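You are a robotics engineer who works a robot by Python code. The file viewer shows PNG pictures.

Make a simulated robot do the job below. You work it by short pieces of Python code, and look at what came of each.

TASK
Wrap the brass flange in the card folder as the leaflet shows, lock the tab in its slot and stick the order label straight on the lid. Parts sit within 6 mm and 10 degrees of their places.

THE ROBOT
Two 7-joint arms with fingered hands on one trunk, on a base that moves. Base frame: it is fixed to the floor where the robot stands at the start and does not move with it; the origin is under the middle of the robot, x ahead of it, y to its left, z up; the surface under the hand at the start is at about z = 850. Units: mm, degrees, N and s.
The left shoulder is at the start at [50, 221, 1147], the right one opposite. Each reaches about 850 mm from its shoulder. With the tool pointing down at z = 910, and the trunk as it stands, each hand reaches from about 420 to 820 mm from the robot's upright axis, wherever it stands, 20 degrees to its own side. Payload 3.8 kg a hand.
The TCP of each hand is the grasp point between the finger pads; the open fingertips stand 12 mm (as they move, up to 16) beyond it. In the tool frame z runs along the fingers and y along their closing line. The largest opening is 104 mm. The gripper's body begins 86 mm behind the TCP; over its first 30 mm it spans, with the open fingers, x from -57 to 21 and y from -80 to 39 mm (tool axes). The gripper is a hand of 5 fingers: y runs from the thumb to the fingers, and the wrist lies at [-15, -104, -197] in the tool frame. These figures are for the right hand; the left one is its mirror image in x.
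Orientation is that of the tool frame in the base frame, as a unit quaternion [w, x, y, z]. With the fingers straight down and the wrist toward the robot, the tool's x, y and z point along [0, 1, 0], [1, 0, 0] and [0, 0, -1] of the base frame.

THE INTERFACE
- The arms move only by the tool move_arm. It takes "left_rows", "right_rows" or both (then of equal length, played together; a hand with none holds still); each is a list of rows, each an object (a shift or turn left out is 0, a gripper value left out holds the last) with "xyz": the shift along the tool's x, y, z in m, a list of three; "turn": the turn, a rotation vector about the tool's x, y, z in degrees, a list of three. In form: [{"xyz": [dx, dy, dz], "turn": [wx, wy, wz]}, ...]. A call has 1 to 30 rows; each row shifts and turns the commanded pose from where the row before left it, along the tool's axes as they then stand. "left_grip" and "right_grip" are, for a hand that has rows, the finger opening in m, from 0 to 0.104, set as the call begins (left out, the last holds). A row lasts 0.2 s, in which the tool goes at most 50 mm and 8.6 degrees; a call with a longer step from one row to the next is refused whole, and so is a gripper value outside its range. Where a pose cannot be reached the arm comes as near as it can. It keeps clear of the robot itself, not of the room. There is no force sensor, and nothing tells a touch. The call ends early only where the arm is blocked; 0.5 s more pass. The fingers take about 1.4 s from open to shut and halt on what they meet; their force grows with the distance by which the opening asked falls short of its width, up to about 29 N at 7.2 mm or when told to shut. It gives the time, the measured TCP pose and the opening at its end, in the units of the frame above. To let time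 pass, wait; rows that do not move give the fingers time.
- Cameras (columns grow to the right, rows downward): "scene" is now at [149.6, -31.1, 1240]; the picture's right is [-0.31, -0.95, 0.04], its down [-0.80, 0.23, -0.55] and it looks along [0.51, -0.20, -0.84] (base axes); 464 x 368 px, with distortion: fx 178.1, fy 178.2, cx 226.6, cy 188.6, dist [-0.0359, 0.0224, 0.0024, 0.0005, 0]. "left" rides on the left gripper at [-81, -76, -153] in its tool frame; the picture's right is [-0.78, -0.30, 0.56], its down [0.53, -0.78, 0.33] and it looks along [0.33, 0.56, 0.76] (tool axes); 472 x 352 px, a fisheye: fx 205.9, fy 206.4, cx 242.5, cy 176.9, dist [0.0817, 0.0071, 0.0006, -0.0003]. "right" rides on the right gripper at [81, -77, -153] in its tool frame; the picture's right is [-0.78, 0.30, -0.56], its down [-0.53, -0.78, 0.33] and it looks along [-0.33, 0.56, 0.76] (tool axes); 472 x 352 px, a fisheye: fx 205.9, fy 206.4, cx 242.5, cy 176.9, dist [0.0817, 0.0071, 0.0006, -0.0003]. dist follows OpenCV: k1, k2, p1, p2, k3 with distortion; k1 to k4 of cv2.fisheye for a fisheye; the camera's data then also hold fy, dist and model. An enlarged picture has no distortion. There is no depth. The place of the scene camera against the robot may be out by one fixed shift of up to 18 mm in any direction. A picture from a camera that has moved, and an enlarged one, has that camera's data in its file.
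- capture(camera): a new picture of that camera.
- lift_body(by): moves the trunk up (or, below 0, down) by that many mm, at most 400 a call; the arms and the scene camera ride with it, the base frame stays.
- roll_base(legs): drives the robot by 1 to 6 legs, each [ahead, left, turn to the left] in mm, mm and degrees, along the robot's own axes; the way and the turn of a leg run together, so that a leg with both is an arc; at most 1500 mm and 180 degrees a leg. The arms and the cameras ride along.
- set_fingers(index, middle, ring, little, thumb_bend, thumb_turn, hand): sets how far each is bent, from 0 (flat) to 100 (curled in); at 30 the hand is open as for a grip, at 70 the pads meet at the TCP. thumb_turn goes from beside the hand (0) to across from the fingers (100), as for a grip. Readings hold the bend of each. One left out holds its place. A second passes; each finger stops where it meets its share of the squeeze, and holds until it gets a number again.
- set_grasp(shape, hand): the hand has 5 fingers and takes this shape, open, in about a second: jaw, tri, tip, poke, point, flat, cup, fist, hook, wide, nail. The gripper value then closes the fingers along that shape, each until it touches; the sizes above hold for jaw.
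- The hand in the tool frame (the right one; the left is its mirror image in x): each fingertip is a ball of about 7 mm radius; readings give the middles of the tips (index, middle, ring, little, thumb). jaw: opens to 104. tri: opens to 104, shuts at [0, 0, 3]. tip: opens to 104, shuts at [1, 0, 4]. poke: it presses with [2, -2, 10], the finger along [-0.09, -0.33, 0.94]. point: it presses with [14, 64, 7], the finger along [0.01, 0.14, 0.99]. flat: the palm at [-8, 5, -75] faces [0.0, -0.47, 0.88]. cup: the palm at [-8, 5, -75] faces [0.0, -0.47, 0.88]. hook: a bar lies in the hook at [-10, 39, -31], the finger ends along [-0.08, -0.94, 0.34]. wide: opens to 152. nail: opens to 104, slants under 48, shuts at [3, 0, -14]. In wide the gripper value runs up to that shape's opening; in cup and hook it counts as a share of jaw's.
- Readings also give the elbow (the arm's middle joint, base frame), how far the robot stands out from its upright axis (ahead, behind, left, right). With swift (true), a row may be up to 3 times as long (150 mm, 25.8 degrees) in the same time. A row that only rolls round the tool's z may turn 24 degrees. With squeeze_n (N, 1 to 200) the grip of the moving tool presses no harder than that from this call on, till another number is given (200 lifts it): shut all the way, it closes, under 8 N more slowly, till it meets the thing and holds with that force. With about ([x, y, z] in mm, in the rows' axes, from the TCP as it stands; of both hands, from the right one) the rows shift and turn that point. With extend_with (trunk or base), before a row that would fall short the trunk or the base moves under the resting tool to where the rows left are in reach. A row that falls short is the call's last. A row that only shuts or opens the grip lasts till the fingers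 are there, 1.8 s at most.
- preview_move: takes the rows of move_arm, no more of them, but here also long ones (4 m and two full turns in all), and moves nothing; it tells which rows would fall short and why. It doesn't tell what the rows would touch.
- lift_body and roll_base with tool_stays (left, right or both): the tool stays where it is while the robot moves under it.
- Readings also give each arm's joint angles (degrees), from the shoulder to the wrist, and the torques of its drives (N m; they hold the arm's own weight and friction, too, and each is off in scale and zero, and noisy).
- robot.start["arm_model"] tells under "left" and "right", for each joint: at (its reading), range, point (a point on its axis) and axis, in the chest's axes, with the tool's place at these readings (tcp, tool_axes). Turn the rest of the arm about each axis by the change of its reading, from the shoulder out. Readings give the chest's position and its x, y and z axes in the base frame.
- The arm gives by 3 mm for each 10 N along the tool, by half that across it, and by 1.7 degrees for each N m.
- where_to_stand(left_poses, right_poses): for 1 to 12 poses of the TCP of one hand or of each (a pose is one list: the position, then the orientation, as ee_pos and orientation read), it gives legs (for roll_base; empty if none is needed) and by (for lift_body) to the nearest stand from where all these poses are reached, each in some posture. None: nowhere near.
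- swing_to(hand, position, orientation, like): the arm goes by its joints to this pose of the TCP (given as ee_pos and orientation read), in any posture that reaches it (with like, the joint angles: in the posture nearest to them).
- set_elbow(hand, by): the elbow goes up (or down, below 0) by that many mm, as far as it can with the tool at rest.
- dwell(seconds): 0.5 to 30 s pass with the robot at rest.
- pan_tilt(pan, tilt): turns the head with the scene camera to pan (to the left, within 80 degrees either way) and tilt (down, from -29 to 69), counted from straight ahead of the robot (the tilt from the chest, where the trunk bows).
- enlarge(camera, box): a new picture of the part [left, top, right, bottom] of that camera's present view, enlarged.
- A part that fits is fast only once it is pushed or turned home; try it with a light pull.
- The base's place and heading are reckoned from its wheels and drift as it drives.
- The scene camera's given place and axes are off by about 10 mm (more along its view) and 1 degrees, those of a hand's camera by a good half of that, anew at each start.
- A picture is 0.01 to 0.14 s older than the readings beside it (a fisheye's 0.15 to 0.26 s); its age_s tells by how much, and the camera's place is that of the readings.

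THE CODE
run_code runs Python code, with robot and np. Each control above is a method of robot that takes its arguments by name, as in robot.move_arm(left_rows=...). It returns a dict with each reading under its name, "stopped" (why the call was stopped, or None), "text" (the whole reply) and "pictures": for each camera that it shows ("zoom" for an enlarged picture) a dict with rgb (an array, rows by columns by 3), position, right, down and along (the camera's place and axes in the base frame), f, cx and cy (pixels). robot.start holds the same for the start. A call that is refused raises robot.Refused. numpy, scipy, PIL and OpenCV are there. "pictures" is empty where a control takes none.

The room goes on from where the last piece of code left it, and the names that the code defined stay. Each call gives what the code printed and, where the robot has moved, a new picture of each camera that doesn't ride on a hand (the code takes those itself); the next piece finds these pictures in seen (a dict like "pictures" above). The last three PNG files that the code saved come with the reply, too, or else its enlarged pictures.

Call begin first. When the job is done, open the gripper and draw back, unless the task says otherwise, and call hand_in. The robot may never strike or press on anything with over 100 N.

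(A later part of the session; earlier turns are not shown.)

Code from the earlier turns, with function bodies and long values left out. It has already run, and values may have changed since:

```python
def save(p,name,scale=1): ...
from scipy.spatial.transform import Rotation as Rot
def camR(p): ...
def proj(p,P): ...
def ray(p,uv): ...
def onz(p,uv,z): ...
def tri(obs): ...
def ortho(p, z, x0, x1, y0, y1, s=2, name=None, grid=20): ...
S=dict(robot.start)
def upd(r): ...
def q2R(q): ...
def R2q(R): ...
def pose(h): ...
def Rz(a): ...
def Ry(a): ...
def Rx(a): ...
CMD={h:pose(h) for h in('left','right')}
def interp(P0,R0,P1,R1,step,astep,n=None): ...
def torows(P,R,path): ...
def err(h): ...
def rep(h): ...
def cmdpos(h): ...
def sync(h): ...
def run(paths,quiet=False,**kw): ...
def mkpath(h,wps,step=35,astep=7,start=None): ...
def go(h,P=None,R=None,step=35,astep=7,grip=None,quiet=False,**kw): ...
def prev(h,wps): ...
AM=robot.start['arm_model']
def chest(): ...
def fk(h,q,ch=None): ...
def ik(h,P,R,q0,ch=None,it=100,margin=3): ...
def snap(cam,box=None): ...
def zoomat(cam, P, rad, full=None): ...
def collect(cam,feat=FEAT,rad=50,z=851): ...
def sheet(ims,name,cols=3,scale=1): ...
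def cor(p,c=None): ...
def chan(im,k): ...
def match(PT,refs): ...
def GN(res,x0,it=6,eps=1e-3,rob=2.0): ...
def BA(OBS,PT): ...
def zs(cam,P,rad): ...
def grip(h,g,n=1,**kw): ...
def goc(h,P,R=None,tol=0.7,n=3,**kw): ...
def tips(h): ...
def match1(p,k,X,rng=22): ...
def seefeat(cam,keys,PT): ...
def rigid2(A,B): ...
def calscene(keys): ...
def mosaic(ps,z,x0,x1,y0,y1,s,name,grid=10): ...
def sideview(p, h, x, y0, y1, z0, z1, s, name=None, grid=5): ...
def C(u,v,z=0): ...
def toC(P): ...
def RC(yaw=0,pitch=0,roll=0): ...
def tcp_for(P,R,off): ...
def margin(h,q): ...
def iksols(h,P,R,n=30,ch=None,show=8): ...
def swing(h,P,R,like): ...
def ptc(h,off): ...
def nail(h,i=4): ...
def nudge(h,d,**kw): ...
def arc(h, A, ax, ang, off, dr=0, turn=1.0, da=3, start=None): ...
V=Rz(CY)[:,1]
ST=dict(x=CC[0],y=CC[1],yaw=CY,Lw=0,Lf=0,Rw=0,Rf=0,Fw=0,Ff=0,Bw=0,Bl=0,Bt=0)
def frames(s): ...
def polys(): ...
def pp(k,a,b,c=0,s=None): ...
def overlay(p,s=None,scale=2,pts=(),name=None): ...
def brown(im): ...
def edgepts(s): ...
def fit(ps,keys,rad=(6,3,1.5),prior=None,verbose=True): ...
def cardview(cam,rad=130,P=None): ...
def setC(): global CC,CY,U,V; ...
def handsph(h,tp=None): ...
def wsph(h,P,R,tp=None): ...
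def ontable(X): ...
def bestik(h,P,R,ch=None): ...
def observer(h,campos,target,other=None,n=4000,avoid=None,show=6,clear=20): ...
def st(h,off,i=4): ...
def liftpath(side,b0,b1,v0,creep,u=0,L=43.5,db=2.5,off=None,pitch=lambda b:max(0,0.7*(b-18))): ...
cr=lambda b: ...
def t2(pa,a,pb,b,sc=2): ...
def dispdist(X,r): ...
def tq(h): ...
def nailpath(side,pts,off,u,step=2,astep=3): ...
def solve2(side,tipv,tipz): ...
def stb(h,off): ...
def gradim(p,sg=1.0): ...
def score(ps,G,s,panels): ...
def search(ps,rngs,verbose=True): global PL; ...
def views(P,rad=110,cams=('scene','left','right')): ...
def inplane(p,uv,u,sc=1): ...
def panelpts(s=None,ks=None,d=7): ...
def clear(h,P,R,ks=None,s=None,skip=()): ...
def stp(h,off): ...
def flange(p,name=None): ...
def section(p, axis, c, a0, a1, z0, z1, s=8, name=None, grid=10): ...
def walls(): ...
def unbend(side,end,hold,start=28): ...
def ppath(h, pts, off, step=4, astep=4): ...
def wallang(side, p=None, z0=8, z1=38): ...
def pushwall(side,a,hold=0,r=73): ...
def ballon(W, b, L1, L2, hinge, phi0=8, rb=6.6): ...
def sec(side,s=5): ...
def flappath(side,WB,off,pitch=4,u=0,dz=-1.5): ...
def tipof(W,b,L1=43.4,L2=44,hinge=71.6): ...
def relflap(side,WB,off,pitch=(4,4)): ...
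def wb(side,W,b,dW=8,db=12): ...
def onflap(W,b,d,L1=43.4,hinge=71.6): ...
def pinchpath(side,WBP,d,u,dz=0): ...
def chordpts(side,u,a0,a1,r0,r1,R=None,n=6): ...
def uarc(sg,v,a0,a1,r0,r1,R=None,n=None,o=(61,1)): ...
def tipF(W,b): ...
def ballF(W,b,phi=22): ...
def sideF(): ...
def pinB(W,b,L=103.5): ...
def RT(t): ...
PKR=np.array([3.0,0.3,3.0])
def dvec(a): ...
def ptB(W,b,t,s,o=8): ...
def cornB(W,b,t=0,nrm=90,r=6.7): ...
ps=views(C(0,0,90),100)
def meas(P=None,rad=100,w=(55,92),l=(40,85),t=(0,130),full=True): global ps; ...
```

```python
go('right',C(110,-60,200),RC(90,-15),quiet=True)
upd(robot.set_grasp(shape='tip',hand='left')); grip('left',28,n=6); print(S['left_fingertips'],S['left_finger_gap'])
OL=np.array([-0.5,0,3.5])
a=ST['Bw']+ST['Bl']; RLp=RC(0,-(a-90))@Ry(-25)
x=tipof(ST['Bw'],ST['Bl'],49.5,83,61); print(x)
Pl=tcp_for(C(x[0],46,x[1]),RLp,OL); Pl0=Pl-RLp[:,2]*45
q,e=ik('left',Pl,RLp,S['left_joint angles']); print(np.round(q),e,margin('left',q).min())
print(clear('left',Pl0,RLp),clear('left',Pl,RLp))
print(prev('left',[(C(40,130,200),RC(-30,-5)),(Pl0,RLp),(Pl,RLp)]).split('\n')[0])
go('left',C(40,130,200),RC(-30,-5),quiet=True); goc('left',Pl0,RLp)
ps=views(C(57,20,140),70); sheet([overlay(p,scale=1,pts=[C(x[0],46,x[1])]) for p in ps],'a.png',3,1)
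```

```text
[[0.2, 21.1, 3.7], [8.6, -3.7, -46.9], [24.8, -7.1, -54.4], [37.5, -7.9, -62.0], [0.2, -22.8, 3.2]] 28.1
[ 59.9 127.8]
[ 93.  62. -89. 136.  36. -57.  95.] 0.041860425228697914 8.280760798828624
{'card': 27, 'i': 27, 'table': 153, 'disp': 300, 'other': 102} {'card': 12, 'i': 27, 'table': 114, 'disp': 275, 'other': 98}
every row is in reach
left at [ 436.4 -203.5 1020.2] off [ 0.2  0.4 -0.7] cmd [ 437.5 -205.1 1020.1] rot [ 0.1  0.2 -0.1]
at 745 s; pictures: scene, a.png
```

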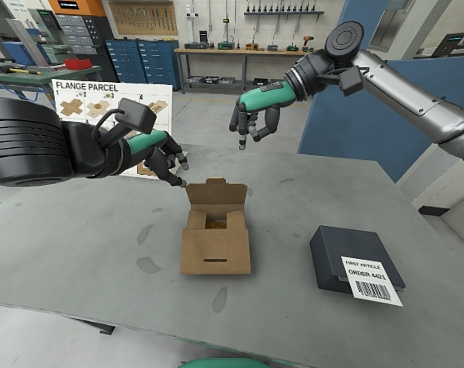

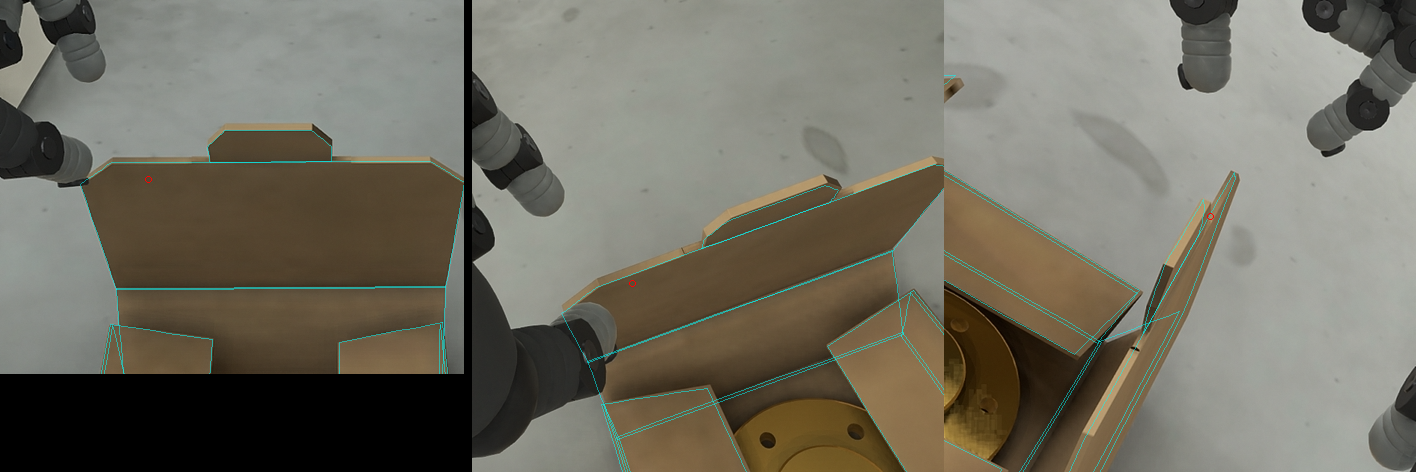

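```python
goc('left',Pl,RLp,step=8); grip('left',0,n=1,squeeze_n=15); print(S['left_fingertips'],S['left_finger_gap']); rep('left')
PKR=np.array([3.2,1.1,2.1])
def RTP(t,p=-25): return Rot.from_rotvec(-V*t,degrees=True).as_matrix()@RC(90,p)
W0,B0=ST['Bw'],ST['Bl']
def tabball(be,s=14,o=7): return ptB(W0,B0,be,s,o)
x=tabball(0,14,18); P1=tcp_for(C(x[0],-3,x[1]),RTP(0),PKR)
for be,t in [(0,0),(45,5),(90,10),(128,15)]:
    y=tabball(be); P=tcp_for(C(y[0],-3,y[1]),RTP(t),PKR); print(be,np.round(y,1),clear('right',P,RTP(t),ks=['Bl','Ff']),np.round(ik('right',P,RTP(t),S['right_joint angles'])[0]))
go('right',P1+[0,0,35],RTP(0),quiet=True); goc('right',P1,RTP(0),step=10)
ps=views(C(57,10,145),55); sheet([overlay(p,scale=1) for p in ps],'a.png',3,1)
```

```text
left at [ 445.8 -222.1  980.6] off [-0.1  0.7 -0.6] cmd [ 446.3 -222.6  982.3] rot [ 0.1  0.2 -0.1]
[[-4.7, 2.6, 3.7], [9.1, -3.9, -49.7], [24.3, -6.4, -58.1], [35.7, -7.9, -64.3], [-1.4, -8.9, 2.7]] 0.0
left pos [ 446.  -221.6  980.3] err [-0.3  1.  -2. ] [ 0.1  0.2 -0.1] gap 0.0 q [103.8  62.7 -99.2 136.5  38.3 -55.   98.7] t 749.7
0 [ 60.6 155.2] {'card': 6, 'i': 21, 'table': 144, 'disp': 183, 'other': 33} [ 68.  38. -52.  99. 109. -63. -44.]
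45 [ 48.7 153.3] {'card': 4, 'i': 21, 'table': 142, 'disp': 174, 'other': 34} [ 67.  41. -52. 105. 107. -59. -45.]
90 [ 41.7 143.6] {'card': 4, 'i': 21, 'table': 133, 'disp': 156, 'other': 33} [ 65.  44. -53. 110. 104. -55. -47.]
128 [ 42.8 133.4] {'card': 3, 'i': 21, 'table': 123, 'disp': 138, 'other': 30} [ 63.  45. -54. 112. 102. -51. -50.]
right at [ 462.  -275.4 1009.1] off [ 0.  -0.  -0.6] cmd [ 463.3 -276.  1008.9] rot [-0.2  0.1 -0.1]
at 753 s; pictures: scene, a.png
```

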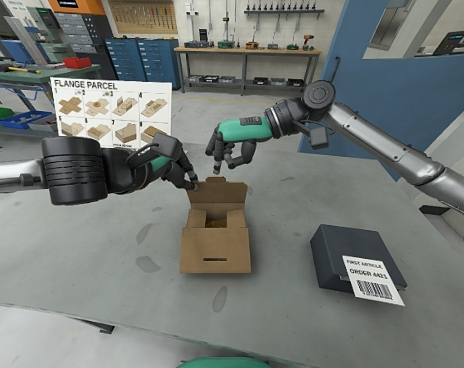

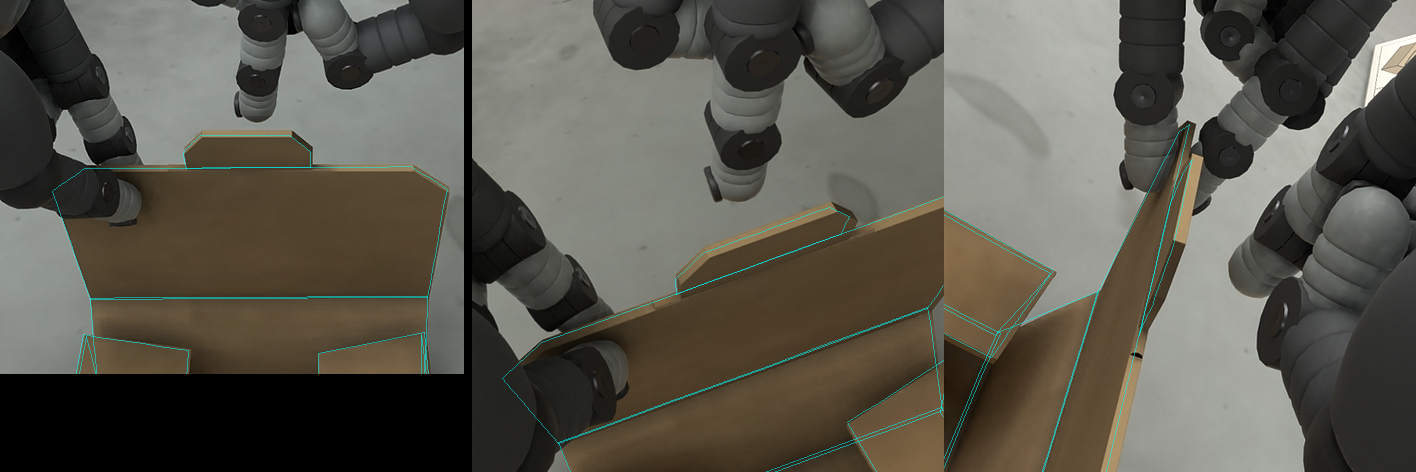

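```python
def tabpath(b0,b1,s0=14,s1=14,o=7):
    n=max(2,int(abs(b1-b0)/8)); out=[]
    for f in np.linspace(0,1,n+1):
        be=b0+(b1-b0)*f; y=tabball(be,s0+(s1-s0)*f,o); out.append((y[0],-2,y[1],RTP(be*15/128)))
    return out
run({'right':ppath('right',tabpath(0,90,13,13),PKR,step=2.5,astep=3)},quiet=True); stp('right',PKR)
def meas2(t=(0,140)):
    global ps
    ps=views(C(50,10,135),60); fit(ps,['Bw','Bl'],rad=(3,1.5)); search(ps,dict(Bt=t),verbose=False)
    b=toC(tips('right')[0])[[0,2]]; d=b-tipof(ST['Bw'],ST['Bl'],49.5,95.5,61); a=ST['Bw']+ST['Bl']+ST['Bt']
    print({k:round(ST[k],1) for k in('Bw','Bl','Bt')},'ball',b,'s',round(d@dvec(a),1),'o',round(d@dvec(a-90),1))
    sheet([overlay(p,scale=1.1) for p in ps],'a.png',3,1)
meas2()
```

```text
cmd [ 42.7  -2.  143.8] meas [ 42.7  -1.6 145.6] tip [ 44.1   1.1 146. ] [10.25, 1.51, 5.11, 2.94, 0.37, -0.52, -0.19]
{'Bw': (84.2, 0.3), 'Bl': (-1.9, 1.5)} n 43 med 1.2
{'Bw': 84.2, 'Bl': -1.9, 'Bt': 134.5} ball [ 44.1 146. ] s 27.1 o 21.7
at 757 s; pictures: scene, a.png
```

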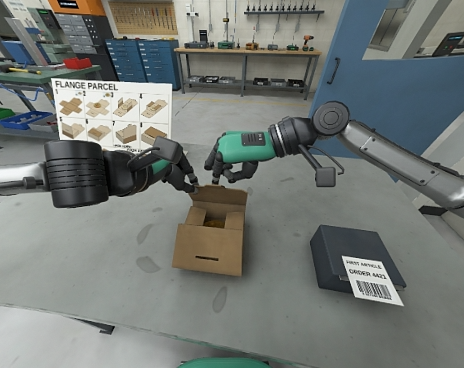

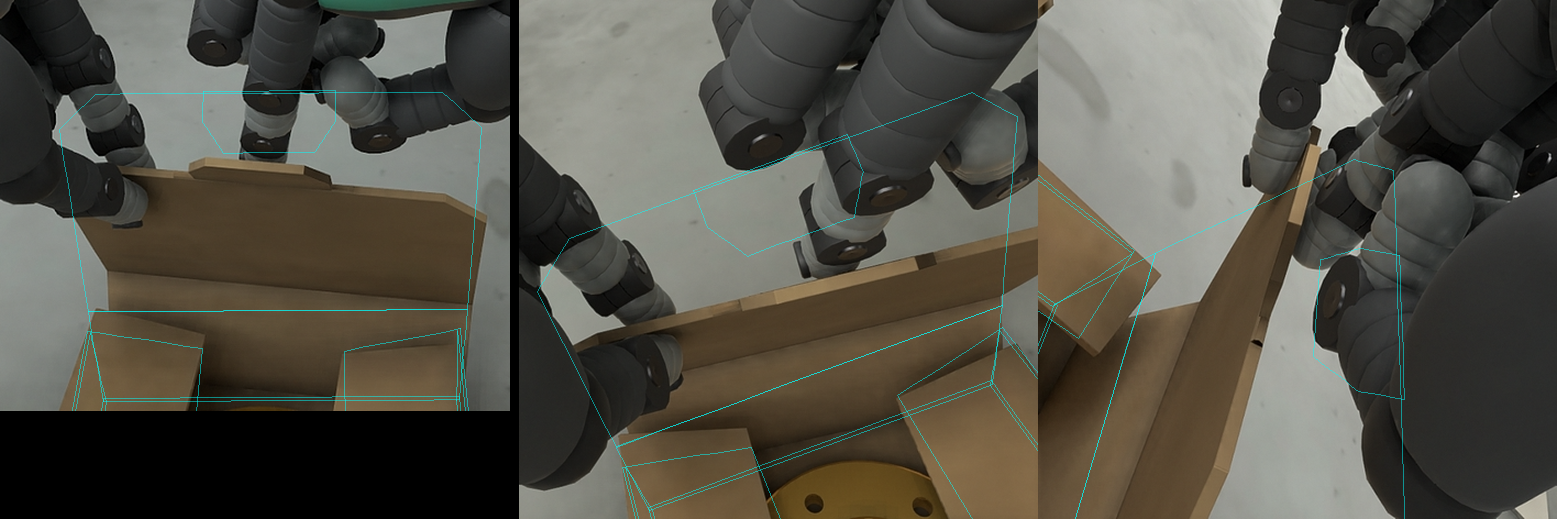

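```python
print(S['left_fingertips'][0],S['left_fingertips'][4]); rep('left')
ps0=ps
run({'right':ppath('right',[(62,-2,150,None),(80,-2,158,None),(95,-30,200,RTP(0))],PKR,step=3,astep=3)},quiet=True)
grip('left',30,n=3); go('left',Pl0,step=8,quiet=True); go('left',C(50,200,150),RC(-70,0),quiet=True)
ST.update(Bw=68,Bl=35,Bt=0,yaw=-5,y=-262)
ps=views(C(20,0,70),140)
fit(ps,['x','y','yaw'],rad=(12,8,4)); search(ps,dict(Bw=(45,80),Bl=(20,60))); fit(ps,['x','y','yaw','Bw','Bl']); setC(); search(ps,dict(Bt=(-5,30)))
sheet([overlay(p,scale=1.1) for p in ps],'a.png',3,1)
```

```text
[-2.5, 1.2, 3.3] [-0.3, -10.9, 2.9]
left pos [ 443.5 -222.7  979.5] err [-2.8 -0.1 -2.8] [ 0.2  0.4 -0.1] gap 0.0 q [ 102.7   62.5 -100.   136.2   36.9  -54.5   99.3] t 756.7
{'x': (390.2, 0.0), 'y': (-264.2, 0.0), 'yaw': (-7.5, 0.0)} n 465 med 0.54
{'Bw': 68.0, 'Bl': 35.0} score 0.75
{'x': (390.1, 0.0), 'y': (-264.6, 0.0), 'yaw': (-7.3, 0.0), 'Bw': (67.8, 0.1), 'Bl': (35.4, 0.1)} n 432 med 0.34
{'Bt': 3.0} score 0.81
at 770 s; pictures: scene, a.png
```

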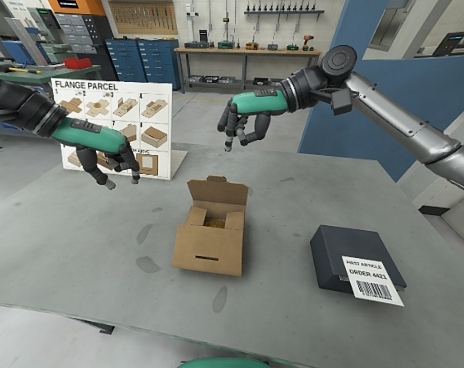

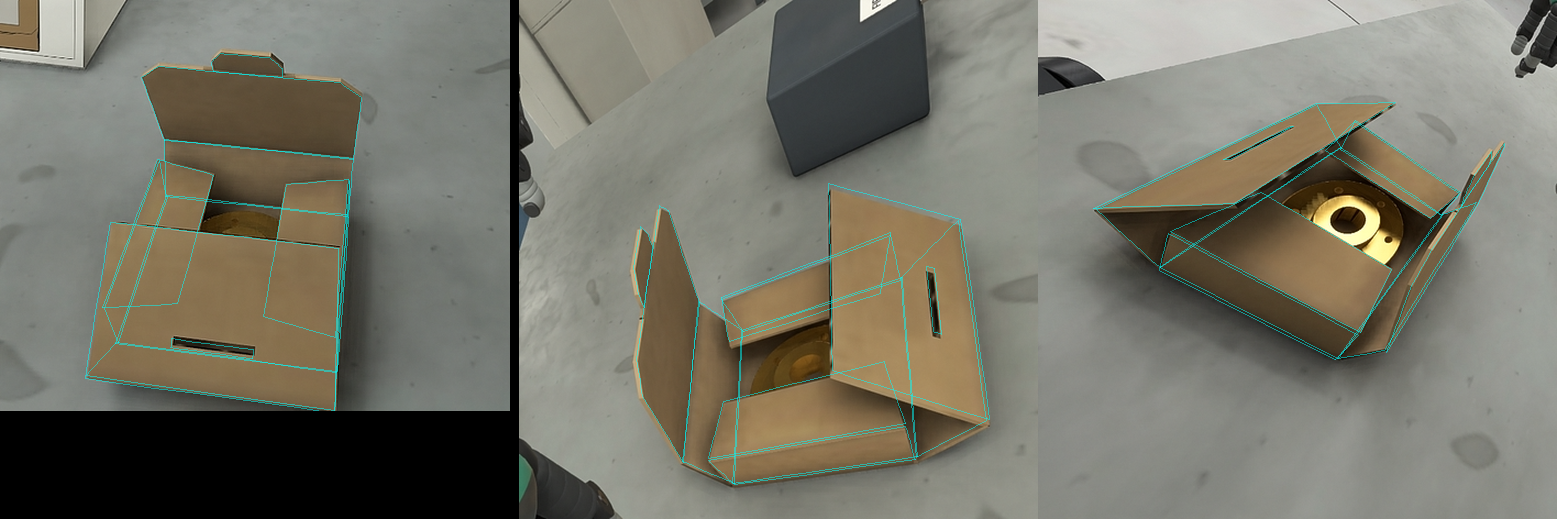

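```python
upd(robot.set_grasp(shape='tip',hand='right')); grip('right',26,n=4); print(S['right_fingertips'])
OR=np.array([0.5,0,3.5])
def RH(h,hd,lean): return RC(0,90-hd)@Ry(lean if h=='right' else -lean)
for h,O in (('left',OL),('right',OR)):
  for W,b,hd,lean in [(68,35,105,0),(68,35,105,20),(30,35,145,0),(30,35,145,20),(15,35,140,0),(15,35,140,20),(15,35,150,25),(5,35,135,0),(5,35,135,20)]:
    x=ptB(W,b,hd-12-W-b if hd>110 else 2,13,0); R=RH(h,hd,lean); P=tcp_for(C(x[0],0,x[1]),R,O)
    q,e=ik(h,P,R,S[h+'_joint angles']); pts=fk(h,q)[2]
    print(h,W,hd,lean,'beta',hd-12-W-b,np.round(q),round(e),'m',round(margin(h,q).min()),'elb',toC(pts[3]).round(),'wr',toC(pts[5]).round(),{k:v for k,v in clear(h,P,R,ks=['Ff','Lf','Rf']).items() if k!='other'})
```

```text
[[0.4, 20.0, 2.8], [-8.9, -3.9, -46.9], [-25.0, -7.0, -56.0], [-37.2, -8.2, -61.7], [0.0, -22.0, 2.7]]
left 68 105 0 beta -10 [106.  39. -93. 129.  44. -83.  87.] 0 m 15 elb [-170.  337.  331.] wr [-98.  16. 319.] {'card': 62, 'i': 21, 'table': 138, 'disp': 238}
left 68 105 20 beta -10 [ 99.  53. -90. 133.  42. -60.  90.] 0 m 11 elb [-222.  387.  302.] wr [-94.  83. 302.] {'card': 61, 'i': 21, 'table': 138, 'disp': 238}
left 30 145 0 beta 68 [ 61.  37. -81. 121. -33. -73.  87.] 0 m 23 elb [-208.  322.  150.] wr [-89.  16. 151.] {'card': 18, 'i': 23, 'table': 83, 'disp': 144}
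left 30 145 20 beta 68 [ 31.  37. -48. 121. -32. -35.  81.] 0 m 23 elb [-298.  317.   78.] wr [-75.  83. 141.] {'card': 7, 'i': 23, 'table': 82, 'disp': 204}
left 15 140 0 beta 78 [ 61.  34. -79. 114. -27. -69.  87.] 0 m 30 elb [-200.  313.  149.] wr [-59.  16. 146.] {'card': 9, 'i': 23, 'table': 63, 'disp': 141}
left 15 140 20 beta 78 [ 36.  35. -50. 114. -25. -35.  78.] 0 m 30 elb [-277.  312.   84.] wr [-45.  83. 135.] {'card': -2, 'i': 24, 'table': 62, 'disp': 202}
left 15 150 25 beta 88 [ 63.  46. -85. 110. 123.  43. -51.] 0 m 34 elb [-232.  358.  169.] wr [-44.  99.  93.] {'card': -12, 'i': 24, 'table': 48, 'disp': 209}
left 5 135 0 beta 83 [ 64.  33. -80. 110. -21. -67.  86.] 0 m 34 elb [-191.  308.  155.] wr [-39.  16. 146.] {'card': 4, 'i': 24, 'table': 48, 'disp': 140}
left 5 135 20 beta 83 [ 42.  36. -55. 110. -18. -37.  80.] 0 m 34 elb [-257.  316.   99.] wr [-27.  83. 133.] {'card': -4, 'i': 24, 'table': 47, 'disp': 202}
right 68 105 0 beta -10 [  85.   21.  -76.  120.   30. -110.   87.] 0 m 5 elb [ -48. -332.  242.] wr [-98. -16. 319.] {'card': 62, 'i': 21, 'table': 139, 'disp': 218}
right 68 105 20 beta -10 [ 71.  32. -65. 130.  24. -93.  90.] 0 m 14 elb [ -80. -392.  189.] wr [-94. -83. 303.] {'card': 61, 'i': 21, 'table': 138, 'disp': 202}
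right 30 145 0 beta 68 [ 23.   4. -48. 112. -62. -65.  59.] 0 m 27 elb [-237. -279.   21.] wr [-89. -16. 151.] {'card': 18, 'i': 23, 'table': 83, 'disp': 185}
right 30 145 20 beta 68 [  7.  -3. -30. 119. -43. -32.  45.] 0 m 20 elb [-318. -259.    7.] wr [-75. -83. 141.] {'card': 7, 'i': 23, 'table': 82, 'disp': 118}
right 15 140 0 beta 78 [ 28.   6. -48. 107. -54. -66.  61.] 0 m 29 elb [-213. -283.   31.] wr [-59. -16. 146.] {'card': 9, 'i': 23, 'table': 63, 'disp': 184}
right 15 140 20 beta 78 [ 13.   0. -30. 113. -38. -36.  48.] 0 m 23 elb [-284. -272.    9.] wr [-45. -83. 135.] {'card': -2, 'i': 24, 'table': 62, 'disp': 117}
right 15 150 25 beta 88 [  3. -13. -18. 110. -17. -10.  14.] 0 m 10 elb [-341. -217.   14.] wr [-44. -99.  93.] {'card': -12, 'i': 24, 'table': 48, 'disp': 91}
right 5 135 0 beta 83 [ 33.   8. -50. 104. -45. -70.  62.] 0 m 31 elb [-189. -290.   42.] wr [-39. -16. 146.] {'card': 4, 'i': 24, 'table': 48, 'disp': 184}
right 5 135 20 beta 83 [ 18.   5. -32. 110. -33. -42.  52.] 0 m 28 elb [-255. -289.   15.] wr [-27. -83. 133.] {'card': -4, 'i': 24, 'table': 47, 'disp': 117}
at 774 s; pictures: scene
```

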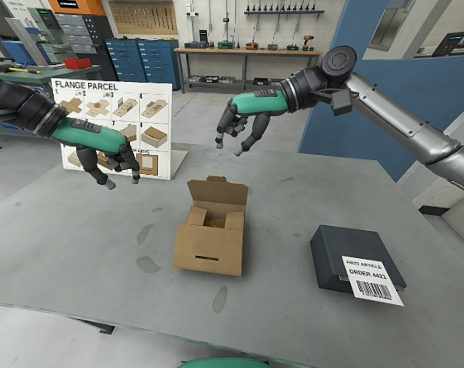

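```python
go('right',C(150,-150,150),RC(85,0))
grip('left',24,n=3); print(S['left_fingertips'])
W0,B0=ST['Bw'],ST['Bl']
def pinT(W,b,hd,mis,s=12.5):
    x=ptB(W,b,hd-mis-W-b,s,0); R=RH('left',hd,0); return tcp_for(C(x[0],0,x[1]),R,OL),R
P,R=pinT(W0,B0,106,0)
print(prev('left',[(C(60,100,210),RC(-30,-10)),(P-R[:,2]*40,R),(P,R)]+[pinT(68-48*f,36+4*f,106+36*f,12*f) for f in (.25,.5,.75,1)]).split('\n')[0])
go('left',C(60,100,210),RC(-30,-10),quiet=True); goc('left',P-R[:,2]*32,R); rep('left')
ps=views(C(57,0,150),60); sheet([overlay(p,scale=1,pts=[P+R@OL]) for p in ps],'a.png',3,1)
```

```text
right pos [ 519.  -433.1  999.1] err [-0.9 -0.7 -1.4] [ 0.   0.1 -0. ] gap 25.3 q [ 82.1  45.8 -60.7  86.8 101.5 -78.5 -39.9] t 775.3
[[-0.1, 19.5, 3.6], [8.5, -3.8, -46.9], [25.1, -6.6, -54.5], [36.5, -8.1, -61.9], [0.0, -19.5, 2.4]]
every row is in reach
left at [ 434.2 -269.2 1037.4] off [-0.2  0.5  1. ] cmd [ 433.9 -270.5 1038. ] rot [ 0.  -0.1  0.2]
left pos [ 434.2 -269.2 1037.4] err [ 0.3  1.3 -0.6] [ 0.  -0.1  0.2] gap 22.7 q [114.4  38.9 -94.1 130.9  50.3 -82.9  89.1] t 781.3
at 781 s; pictures: scene, a.png
```

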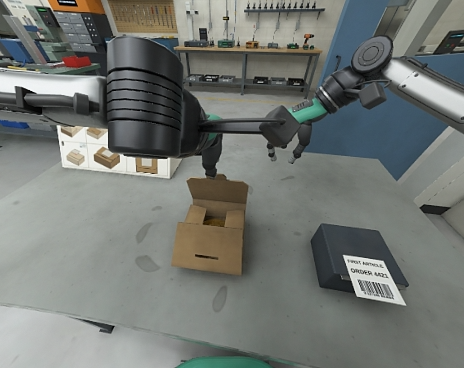

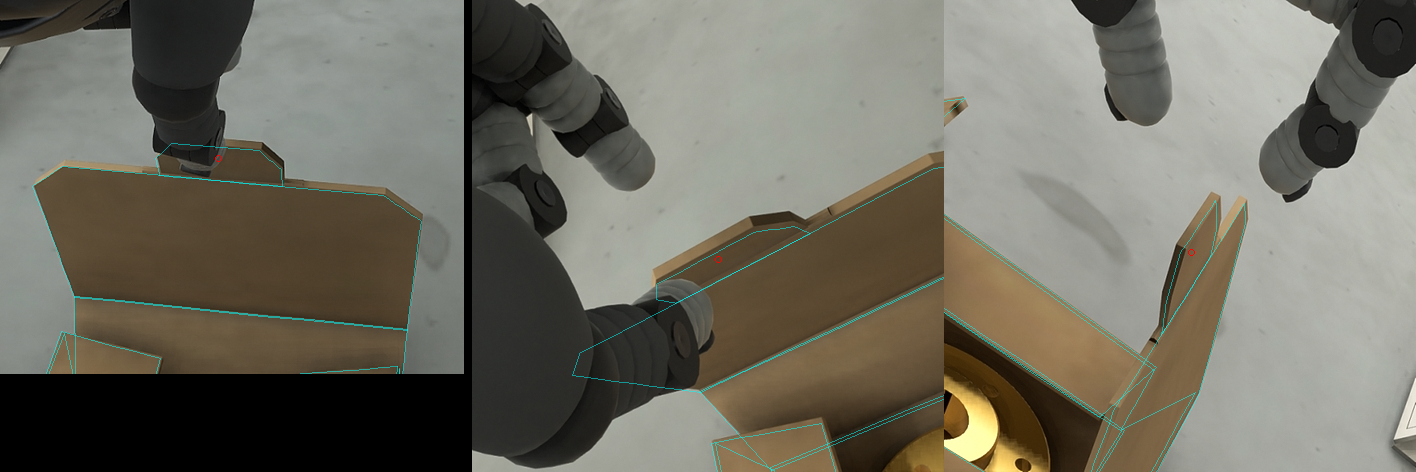

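```python
goc('left',P,R,step=8); grip('left',0,n=1,squeeze_n=200); grip('left',0,n=2); print(S['left_fingertips'][0],S['left_fingertips'][4]); rep('left')
p1=zs('right',C(57,0,150),45)
dcor=CMD['left'][0]-P; print(dcor)
def pinpath(f0,f1,n): return [pinT(W0+(20-W0)*f,B0+(40-B0)*f,106+36*f**0.8,12*min(1,3*f)) for f in np.linspace(f0,f1,n+1)[1:]]
run({'left':[(a+dcor,b) for a,b in pinpath(0,.33,12)]}); print(S['left_fingertips'][0],S['left_fingertips'][4])
ps=views(C(85,0,110),80); search(ps,dict(Bw=(40,70),Bl=(25,55))); search(ps,dict(Bt=(-5,60)))
sheet([p1['rgb']]+[overlay(p,scale=1) for p in ps],'a.png',4,1)
```

```text
left at [ 442.5 -271.6 1005.5] off [-0.7 -0.8 -0.2] cmd [ 442.9 -271.5 1007. ] rot [-0.1 -0.   0.2]
[-2.2, 4.9, 3.5] [0.2, -5.6, 2.3]
left pos [ 444.3 -271.7 1005.1] err [ 1.4 -0.2 -1.9] [-0.1 -0.   0.2] gap 0.1 q [110.2  38.  -97.9 129.7  43.8 -80.9  91.1] t 788.0
[-0.3 -0.6  1.3]
left pos [ 476.  -276.4 1002.1] err [-0.5 -0.7 -0.1] [0.2 0.2 0.2] gap 0.1 q [ 106.4   37.2 -103.6  129.9   20.9  -81.    98. ] t 790.9
[-2.2, 4.9, 3.5] [0.2, -5.6, 2.3]
{'Bw': 55.0, 'Bl': 33.0} score 0.41
{'Bt': 13.5} score 0.45
at 791 s; pictures: scene, a.png
```

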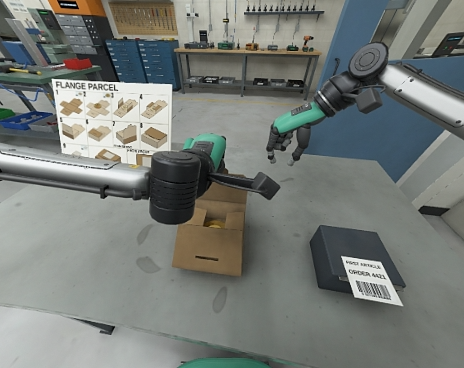

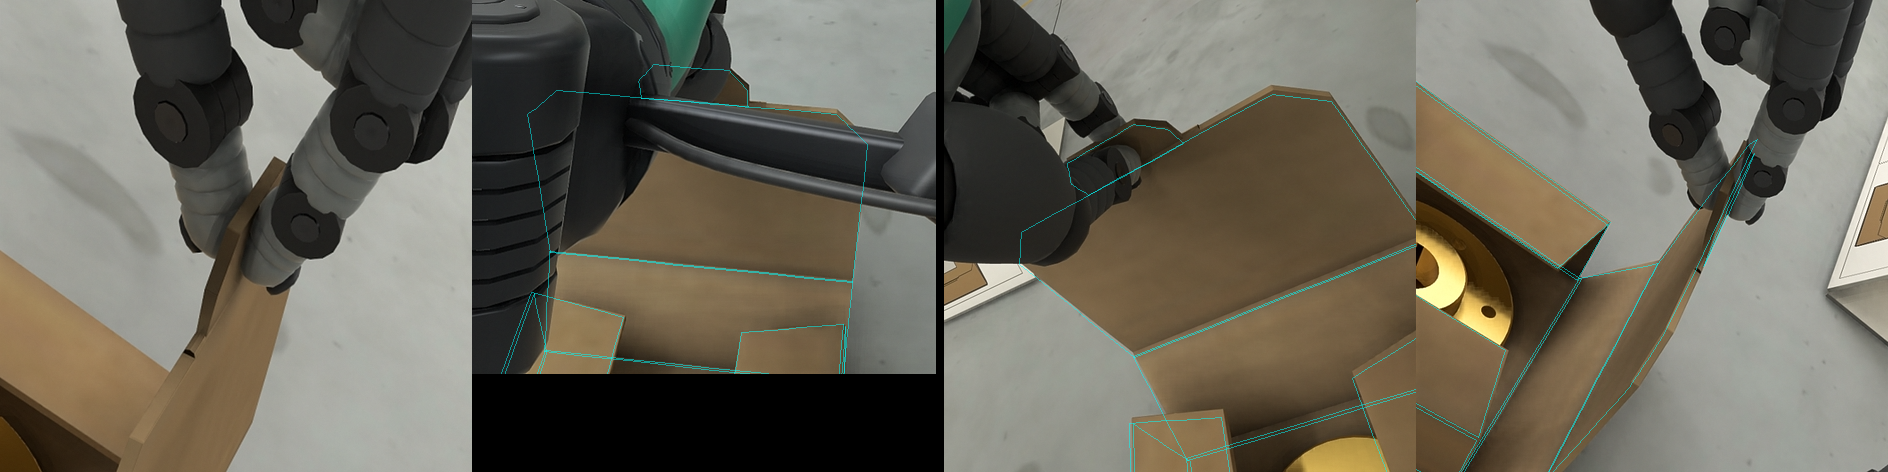

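```python
run({'left':[(a+dcor,b) for a,b in pinpath(.33,.66,12)]}); print(S['left_fingertips'][0],S['left_fingertips'][4])
ps=views(C(115,0,105),70); search(ps,dict(Bw=(25,55),Bl=(25,55))); search(ps,dict(Bt=(-5,80)))
print(toC(S['left_elbow']))
sheet([overlay(p,scale=1.2) for p in ps],'a.png',3,1)
```

```text
left pos [ 507.3 -280.6  987.6] err [ 0.8 -1.  -0.1] [ 0.2 -0.   0.4] gap 0.1 q [ 102.6   34.7 -109.7  125.6    2.2  -81.4  104.6] t 793.8
[-1.5, 5.7, 4.1] [0.2, -5.6, 2.2]
{'Bw': 40.5, 'Bl': 32.5} score 0.3
{'Bt': 42.5} score 0.5
[-157.1  323.6  310.6]
at 794 s; pictures: scene, a.png
```

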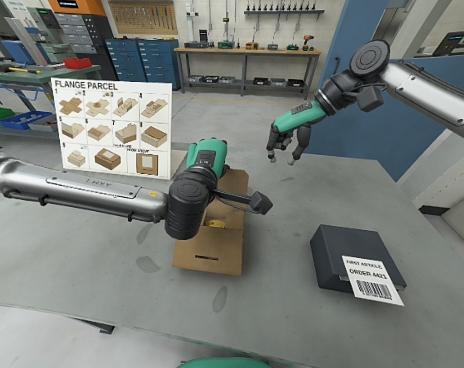

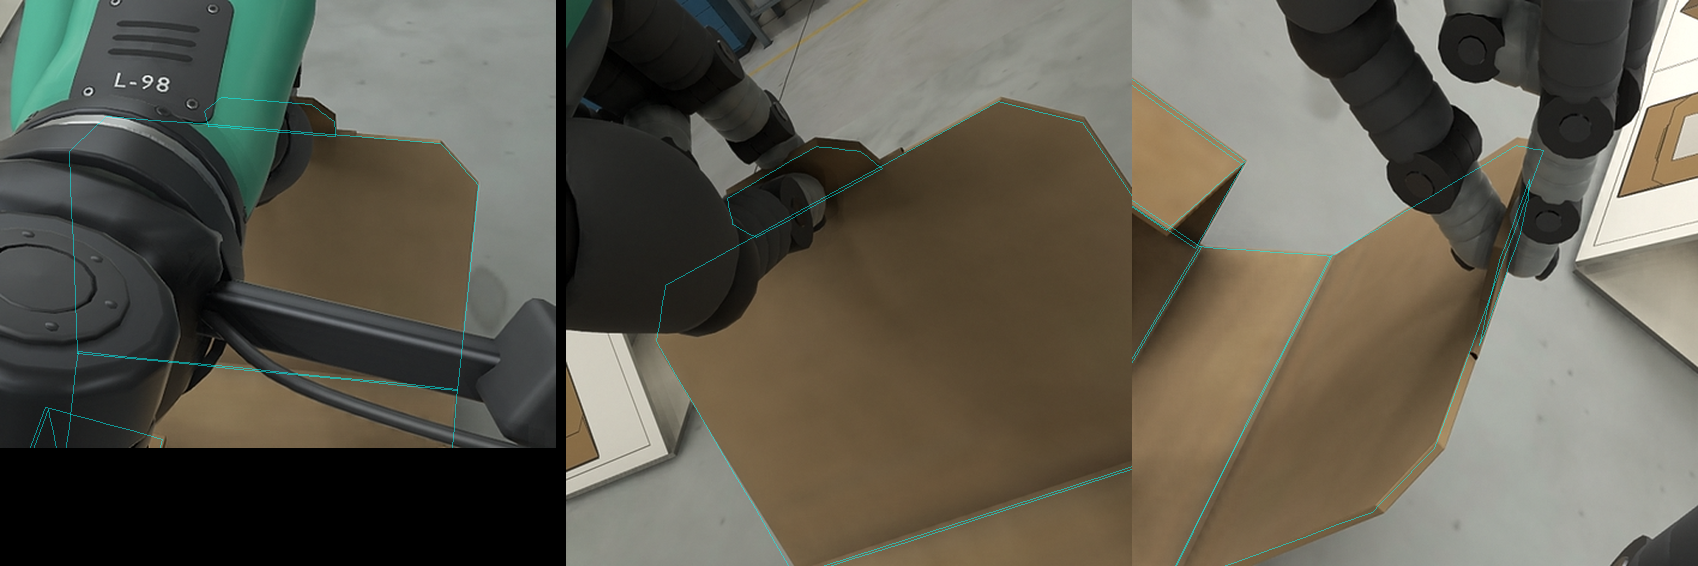

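```python
path=[(a+dcor,b) for a,b in pinpath(.66,1.0,14)]
print(prev('left',path[1::2]).split('\n')[0], clear('left',*path[-1],ks=['Ff','Lf','Rf']))
run({'left':path}); print(S['left_fingertips'][0],S['left_fingertips'][4])
ps=views(C(130,0,85),80); search(ps,dict(Bw=(10,40),Bl=(25,55))); search(ps,dict(Bt=(30,100)))
print(toC(S['left_elbow']))
pw=cor(snap('right'))
sheet([overlay(p,scale=1.0) for p in ps]+[pw['rgb']],'a.png',4,1)
```

```text
every row is in reach {'card': 15, 'i': 23, 'table': 75, 'disp': 143, 'other': 95}
left pos [ 533.9 -284.1  963.3] err [ 0.7 -1.1 -0.9] [ 0.   0.1 -0. ] gap 0.1 q [  97.8   31.  -115.6  117.8  -14.9  -82.1  112.6] t 797.1
[-1.0, 6.5, 4.6] [0.2, -5.6, 2.2]
{'Bw': 26.5, 'Bl': 30.0} score 0.27
{'Bt': 62.0} score 0.36
[-143.8  308.1  282.8]
at 797 s; pictures: scene, a.png
```

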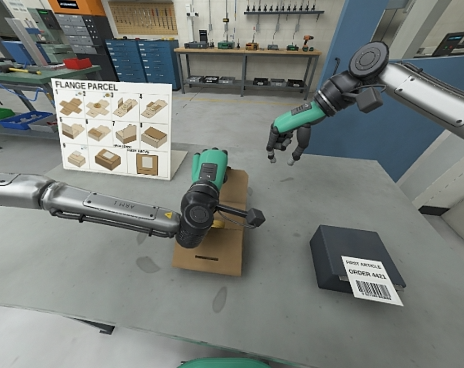

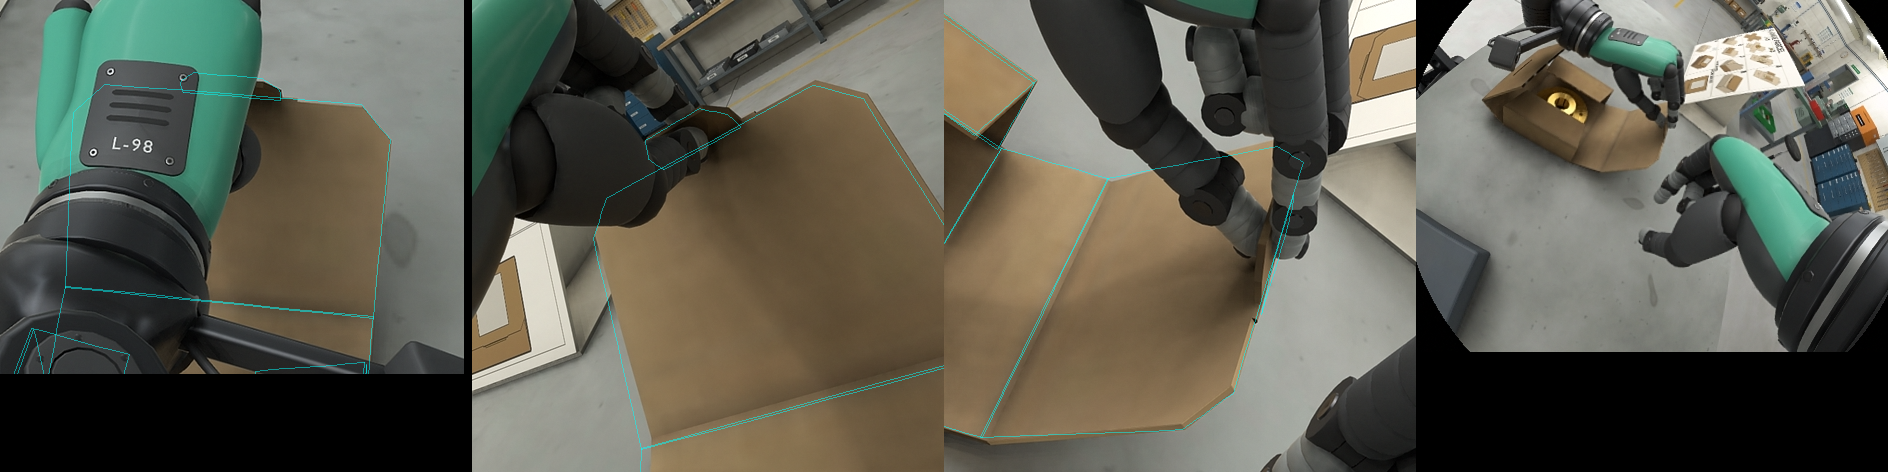

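```python
print(AM['left']['range']); c,r=handsph('left',None); print(np.c_[c,r][20:27])
for W,hd in [(20,142),(12,141),(5,140),(0,139),(0,137)]:
    P,R=pinT(W,40,hd,12); print(W,hd,toC(P+R@OL),clear('left',P,R,ks=['Ff','Lf','Rf']),prev('left',[(P,R)]).split('\n')[0])
p=zs('right',C(-35,0,115),80); save(p,'a.png',1.5)
```

```text
[[-66.0, 170.0], [-23.0, 147.0], [-147.0, 147.0], [2.0, 144.0], [-164.0, 164.0], [-115.0, 115.0], [-172.0, 172.0]]
[[  -0.  -48.  -42.   10.]
 [  -0.  -54.  -21.    9.]
 [  15.  -60. -138.   40.]
 [  15.  -82. -168.   40.]
 [  15. -104. -197.   45.]
 [ -81.  -82. -163.   26.]
 [ -40.  -85. -170.   12.]]
20 142 [147.2   0.  110.2] {'card': 14, 'i': 23, 'table': 74, 'disp': 144, 'other': 96} every row is in reach
12 141 [160.3  -0.   96.3] {'card': 4, 'i': 23, 'table': 61, 'disp': 140, 'other': 93} every row is in reach
5 140 [170.1  -0.   82.7] {'card': -7, 'i': 24, 'table': 48, 'disp': 136, 'other': 93} every row is in reach
0 139 [176.1   0.   72.4] {'card': -15, 'i': 24, 'table': 39, 'disp': 134, 'other': 94} every row is in reach
0 137 [176.5   0.   72.6] {'card': -8, 'i': 24, 'table': 41, 'disp': 136, 'other': 93} every row is in reach
at 797 s; pictures: scene, a.png
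```

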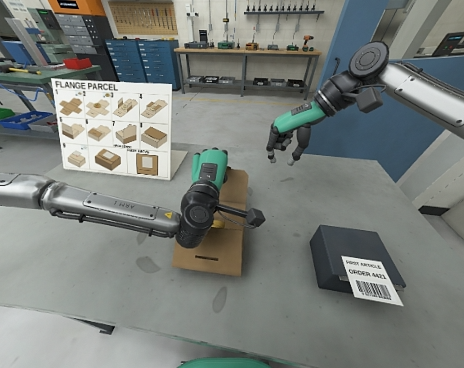

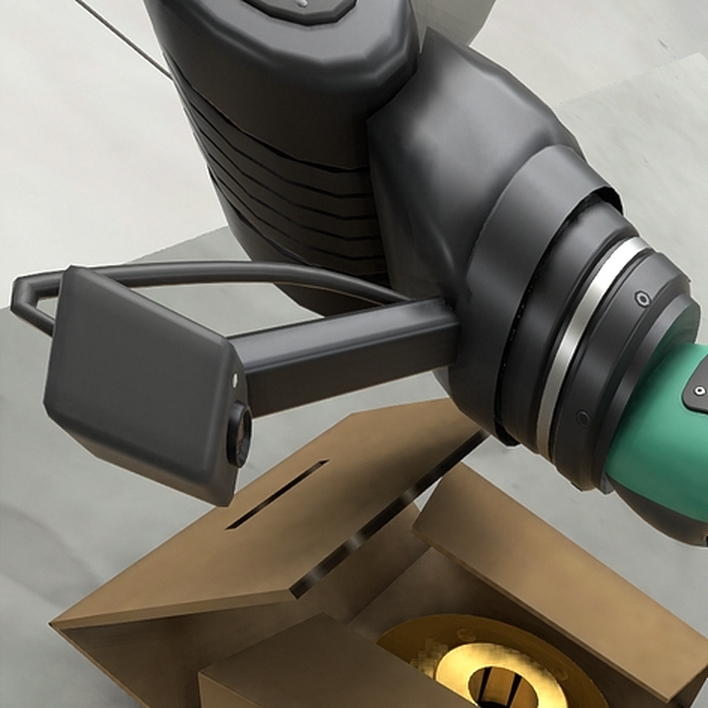

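```python
path=[pinT(20-10*f,40,142-1.2*f,12) for f in np.linspace(0,1,7)[1:]]
run({'left':[(a+dcor,b) for a,b in path]}); print(S['left_fingertips'][0],S['left_fingertips'][4])
ps=views(C(140,0,80),80,cams=('left','right')); search(ps,dict(Bw=(5,30),Bl=(20,45))); search(ps,dict(Bt=(50,100)))
pw=zs('right',C(-35,0,115),80); o1=[overlay(p,scale=1.0) for p in ps]+[pw['rgb']]
path=[pinT(10+22*f,40-2*f,140.8-20*f,12-12*f) for f in np.linspace(0,1,12)[1:]]
run({'left':[(a+dcor,b) for a,b in path]},quiet=True)
grip('left',30,n=4)
P,R=CMD['left']; go('left',P-R[:,2]*45,step=6,quiet=True); go('left',C(70,60,220),RC(-10,-15),quiet=True)
ps=views(C(100,0,90),100); search(ps,dict(Bw=(20,60),Bl=(20,45))); fit(ps,['x','y','yaw','Bw','Bl']); setC(); search(ps,dict(Bt=(20,90)))
sheet(o1+[overlay(p,scale=1.0) for p in ps],'a.png',3,1)
```

```text
left pos [ 549.1 -285.8  946.3] err [-0.1 -0.8 -0.2] [-0.2 -0.2  0.1] gap 0.1 q [  95.8   29.6 -115.6  113.3  -15.4  -79.5  113.7] t 798.5
[-1.0, 6.5, 4.6] [0.2, -5.6, 2.2]
{'Bw': 15.5, 'Bl': 32.5} score 0.32
{'Bt': 79.5} score 0.57
{'Bw': 33.0, 'Bl': 32.5} score 0.52
{'x': (390.6, 0.1), 'y': (-265.0, 0.1), 'yaw': (-7.3, 0.1), 'Bw': (35.4, 0.2), 'Bl': (28.5, 0.3)} n 222 med 0.54
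{'Bt': 50.0} score 0.7
at 806 s; pictures: scene, a.png
```

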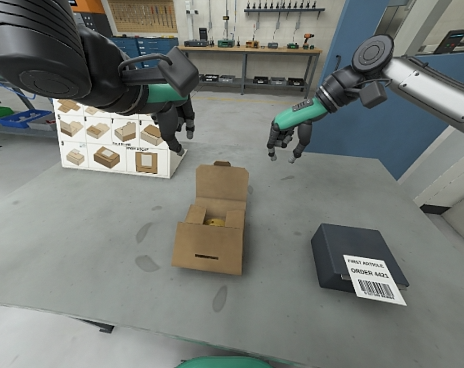

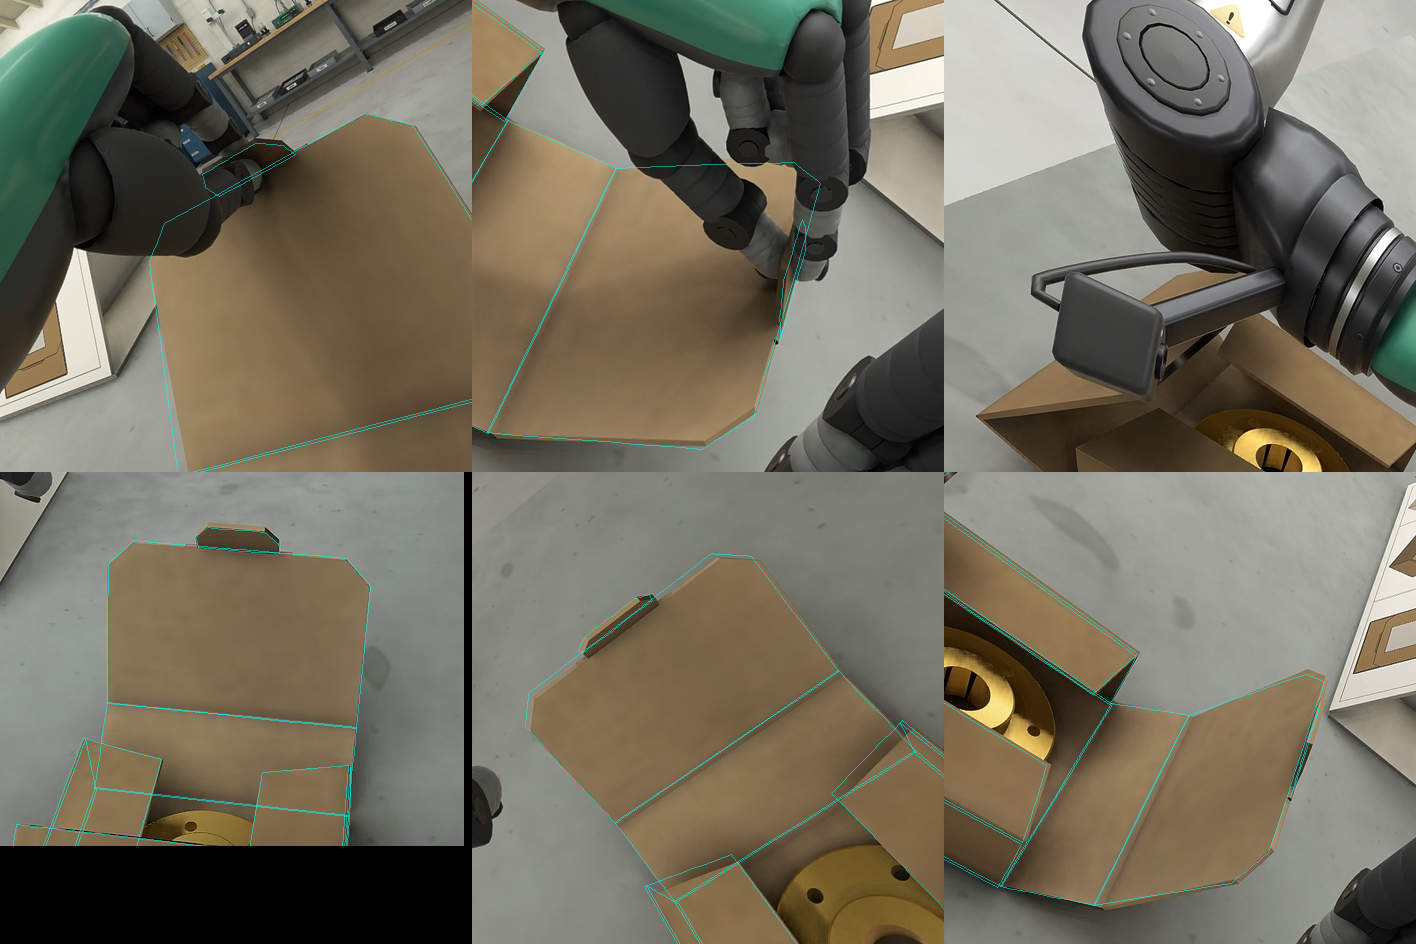

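```python
go('left',C(110,200,130),RC(-70,0),quiet=True)
grip('right',0,n=1,squeeze_n=200); grip('right',0,n=2); print(S['right_fingertips'])
ps=views(C(110,0,90),100); fit(ps,['x','y','yaw','Bw','Bl']); setC(); search(ps,dict(Bt=(20,90)))
TBR=np.array(S['right_fingertips'][4]); RB=6.0
def roll_path(states,n0,s0=21):
    out=[]; n=n0; s=s0; tp=states[0][3]
    for W,b,be,t in states:
        nf=W+b+be-90; n=n+(t-tp); tp=t
        if nf>n or s<21: s=min(21,s-RB*np.radians(nf-n)); n=nf
        x=ptB(W,b,be,s,1)+RB*dvec(n); out.append((x[0],-4,x[1],RTP(t,-8))); 
        print((W,b,be,t),'n',round(n),'nf',round(nf),'s',round(s,1),np.round(x,1))
    return out
STS=[(ST['Bw'],ST['Bl'],ST['Bt'],-25),(34,45,57,-15),(32,65,60,-4),(28,85,63,6),(22,105,67,16),(15,122,72,25)]
pts=roll_path(STS,48)
for u,v,z,R in pts:
    P=tcp_for(C(u,v,z),R,TBR); q,e=ik('right',P,R,S['right_joint angles']); print(np.round(q),round(e),clear('right',P,R,ks=['Ff','Lf','Rf']))
sheet([overlay(p,scale=1.0) for p in ps],'a.png',3,1)
```

```text
[[4.9, -12.9, -3.3], [-9.0, -1.8, -57.4], [-25.1, -5.0, -64.9], [-37.0, -5.4, -70.2], [-6.3, 7.7, -4.4]]
{'x': (390.2, 0.1), 'y': (-265.0, 0.1), 'yaw': (-7.2, 0.0), 'Bw': (34.6, 0.1), 'Bl': (30.0, 0.2)} n 280 med 0.43
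{'Bt': 45.5} score 0.79
(34.552664298627754, 30.020140341757756, 45.5, -25) n 48 nf 20 s 21 [140.5 139.9]
(34, 45, 57, -15) n 58 nf 46 s 21 [109.  142.8]
(32, 65, 60, -4) n 69 nf 67 s 21 [ 74.6 136.7]
(28, 85, 63, 6) n 86 nf 86 s 20.3 [ 47.7 120.5]
(22, 105, 67, 16) n 104 nf 104 s 19.4 [28.9 97.9]
(15, 122, 72, 25) n 119 nf 119 s 18.8 [19.1 75.9]
[ 83.  18. -59.  55. 111. -86. -38.] 0 {'card': 115, 'i': 27, 'table': 131, 'disp': 206, 'other': 135}
[ 79.  28. -60.  78. 106. -77. -32.] 0 {'card': 100, 'i': 27, 'table': 133, 'disp': 192, 'other': 133}
[ 77.  36. -62.  97.  98. -68. -27.] 0 {'card': 83, 'i': 27, 'table': 125, 'disp': 178, 'other': 134}
[ 75.  42. -65. 111.  87. -60. -23.] 0 {'card': 64, 'i': 27, 'table': 106, 'disp': 167, 'other': 138}
[ 72.  46. -68. 121.  72. -54. -18.] 0 {'card': 40, 'i': 4, 'table': 82, 'disp': 154, 'other': 148}
[ 67.  47. -71. 127.  56. -51. -14.] 0 {'card': 17, 'i': 27, 'table': 59, 'disp': 128, 'other': 158}
at 811 s; pictures: scene, a.png
```

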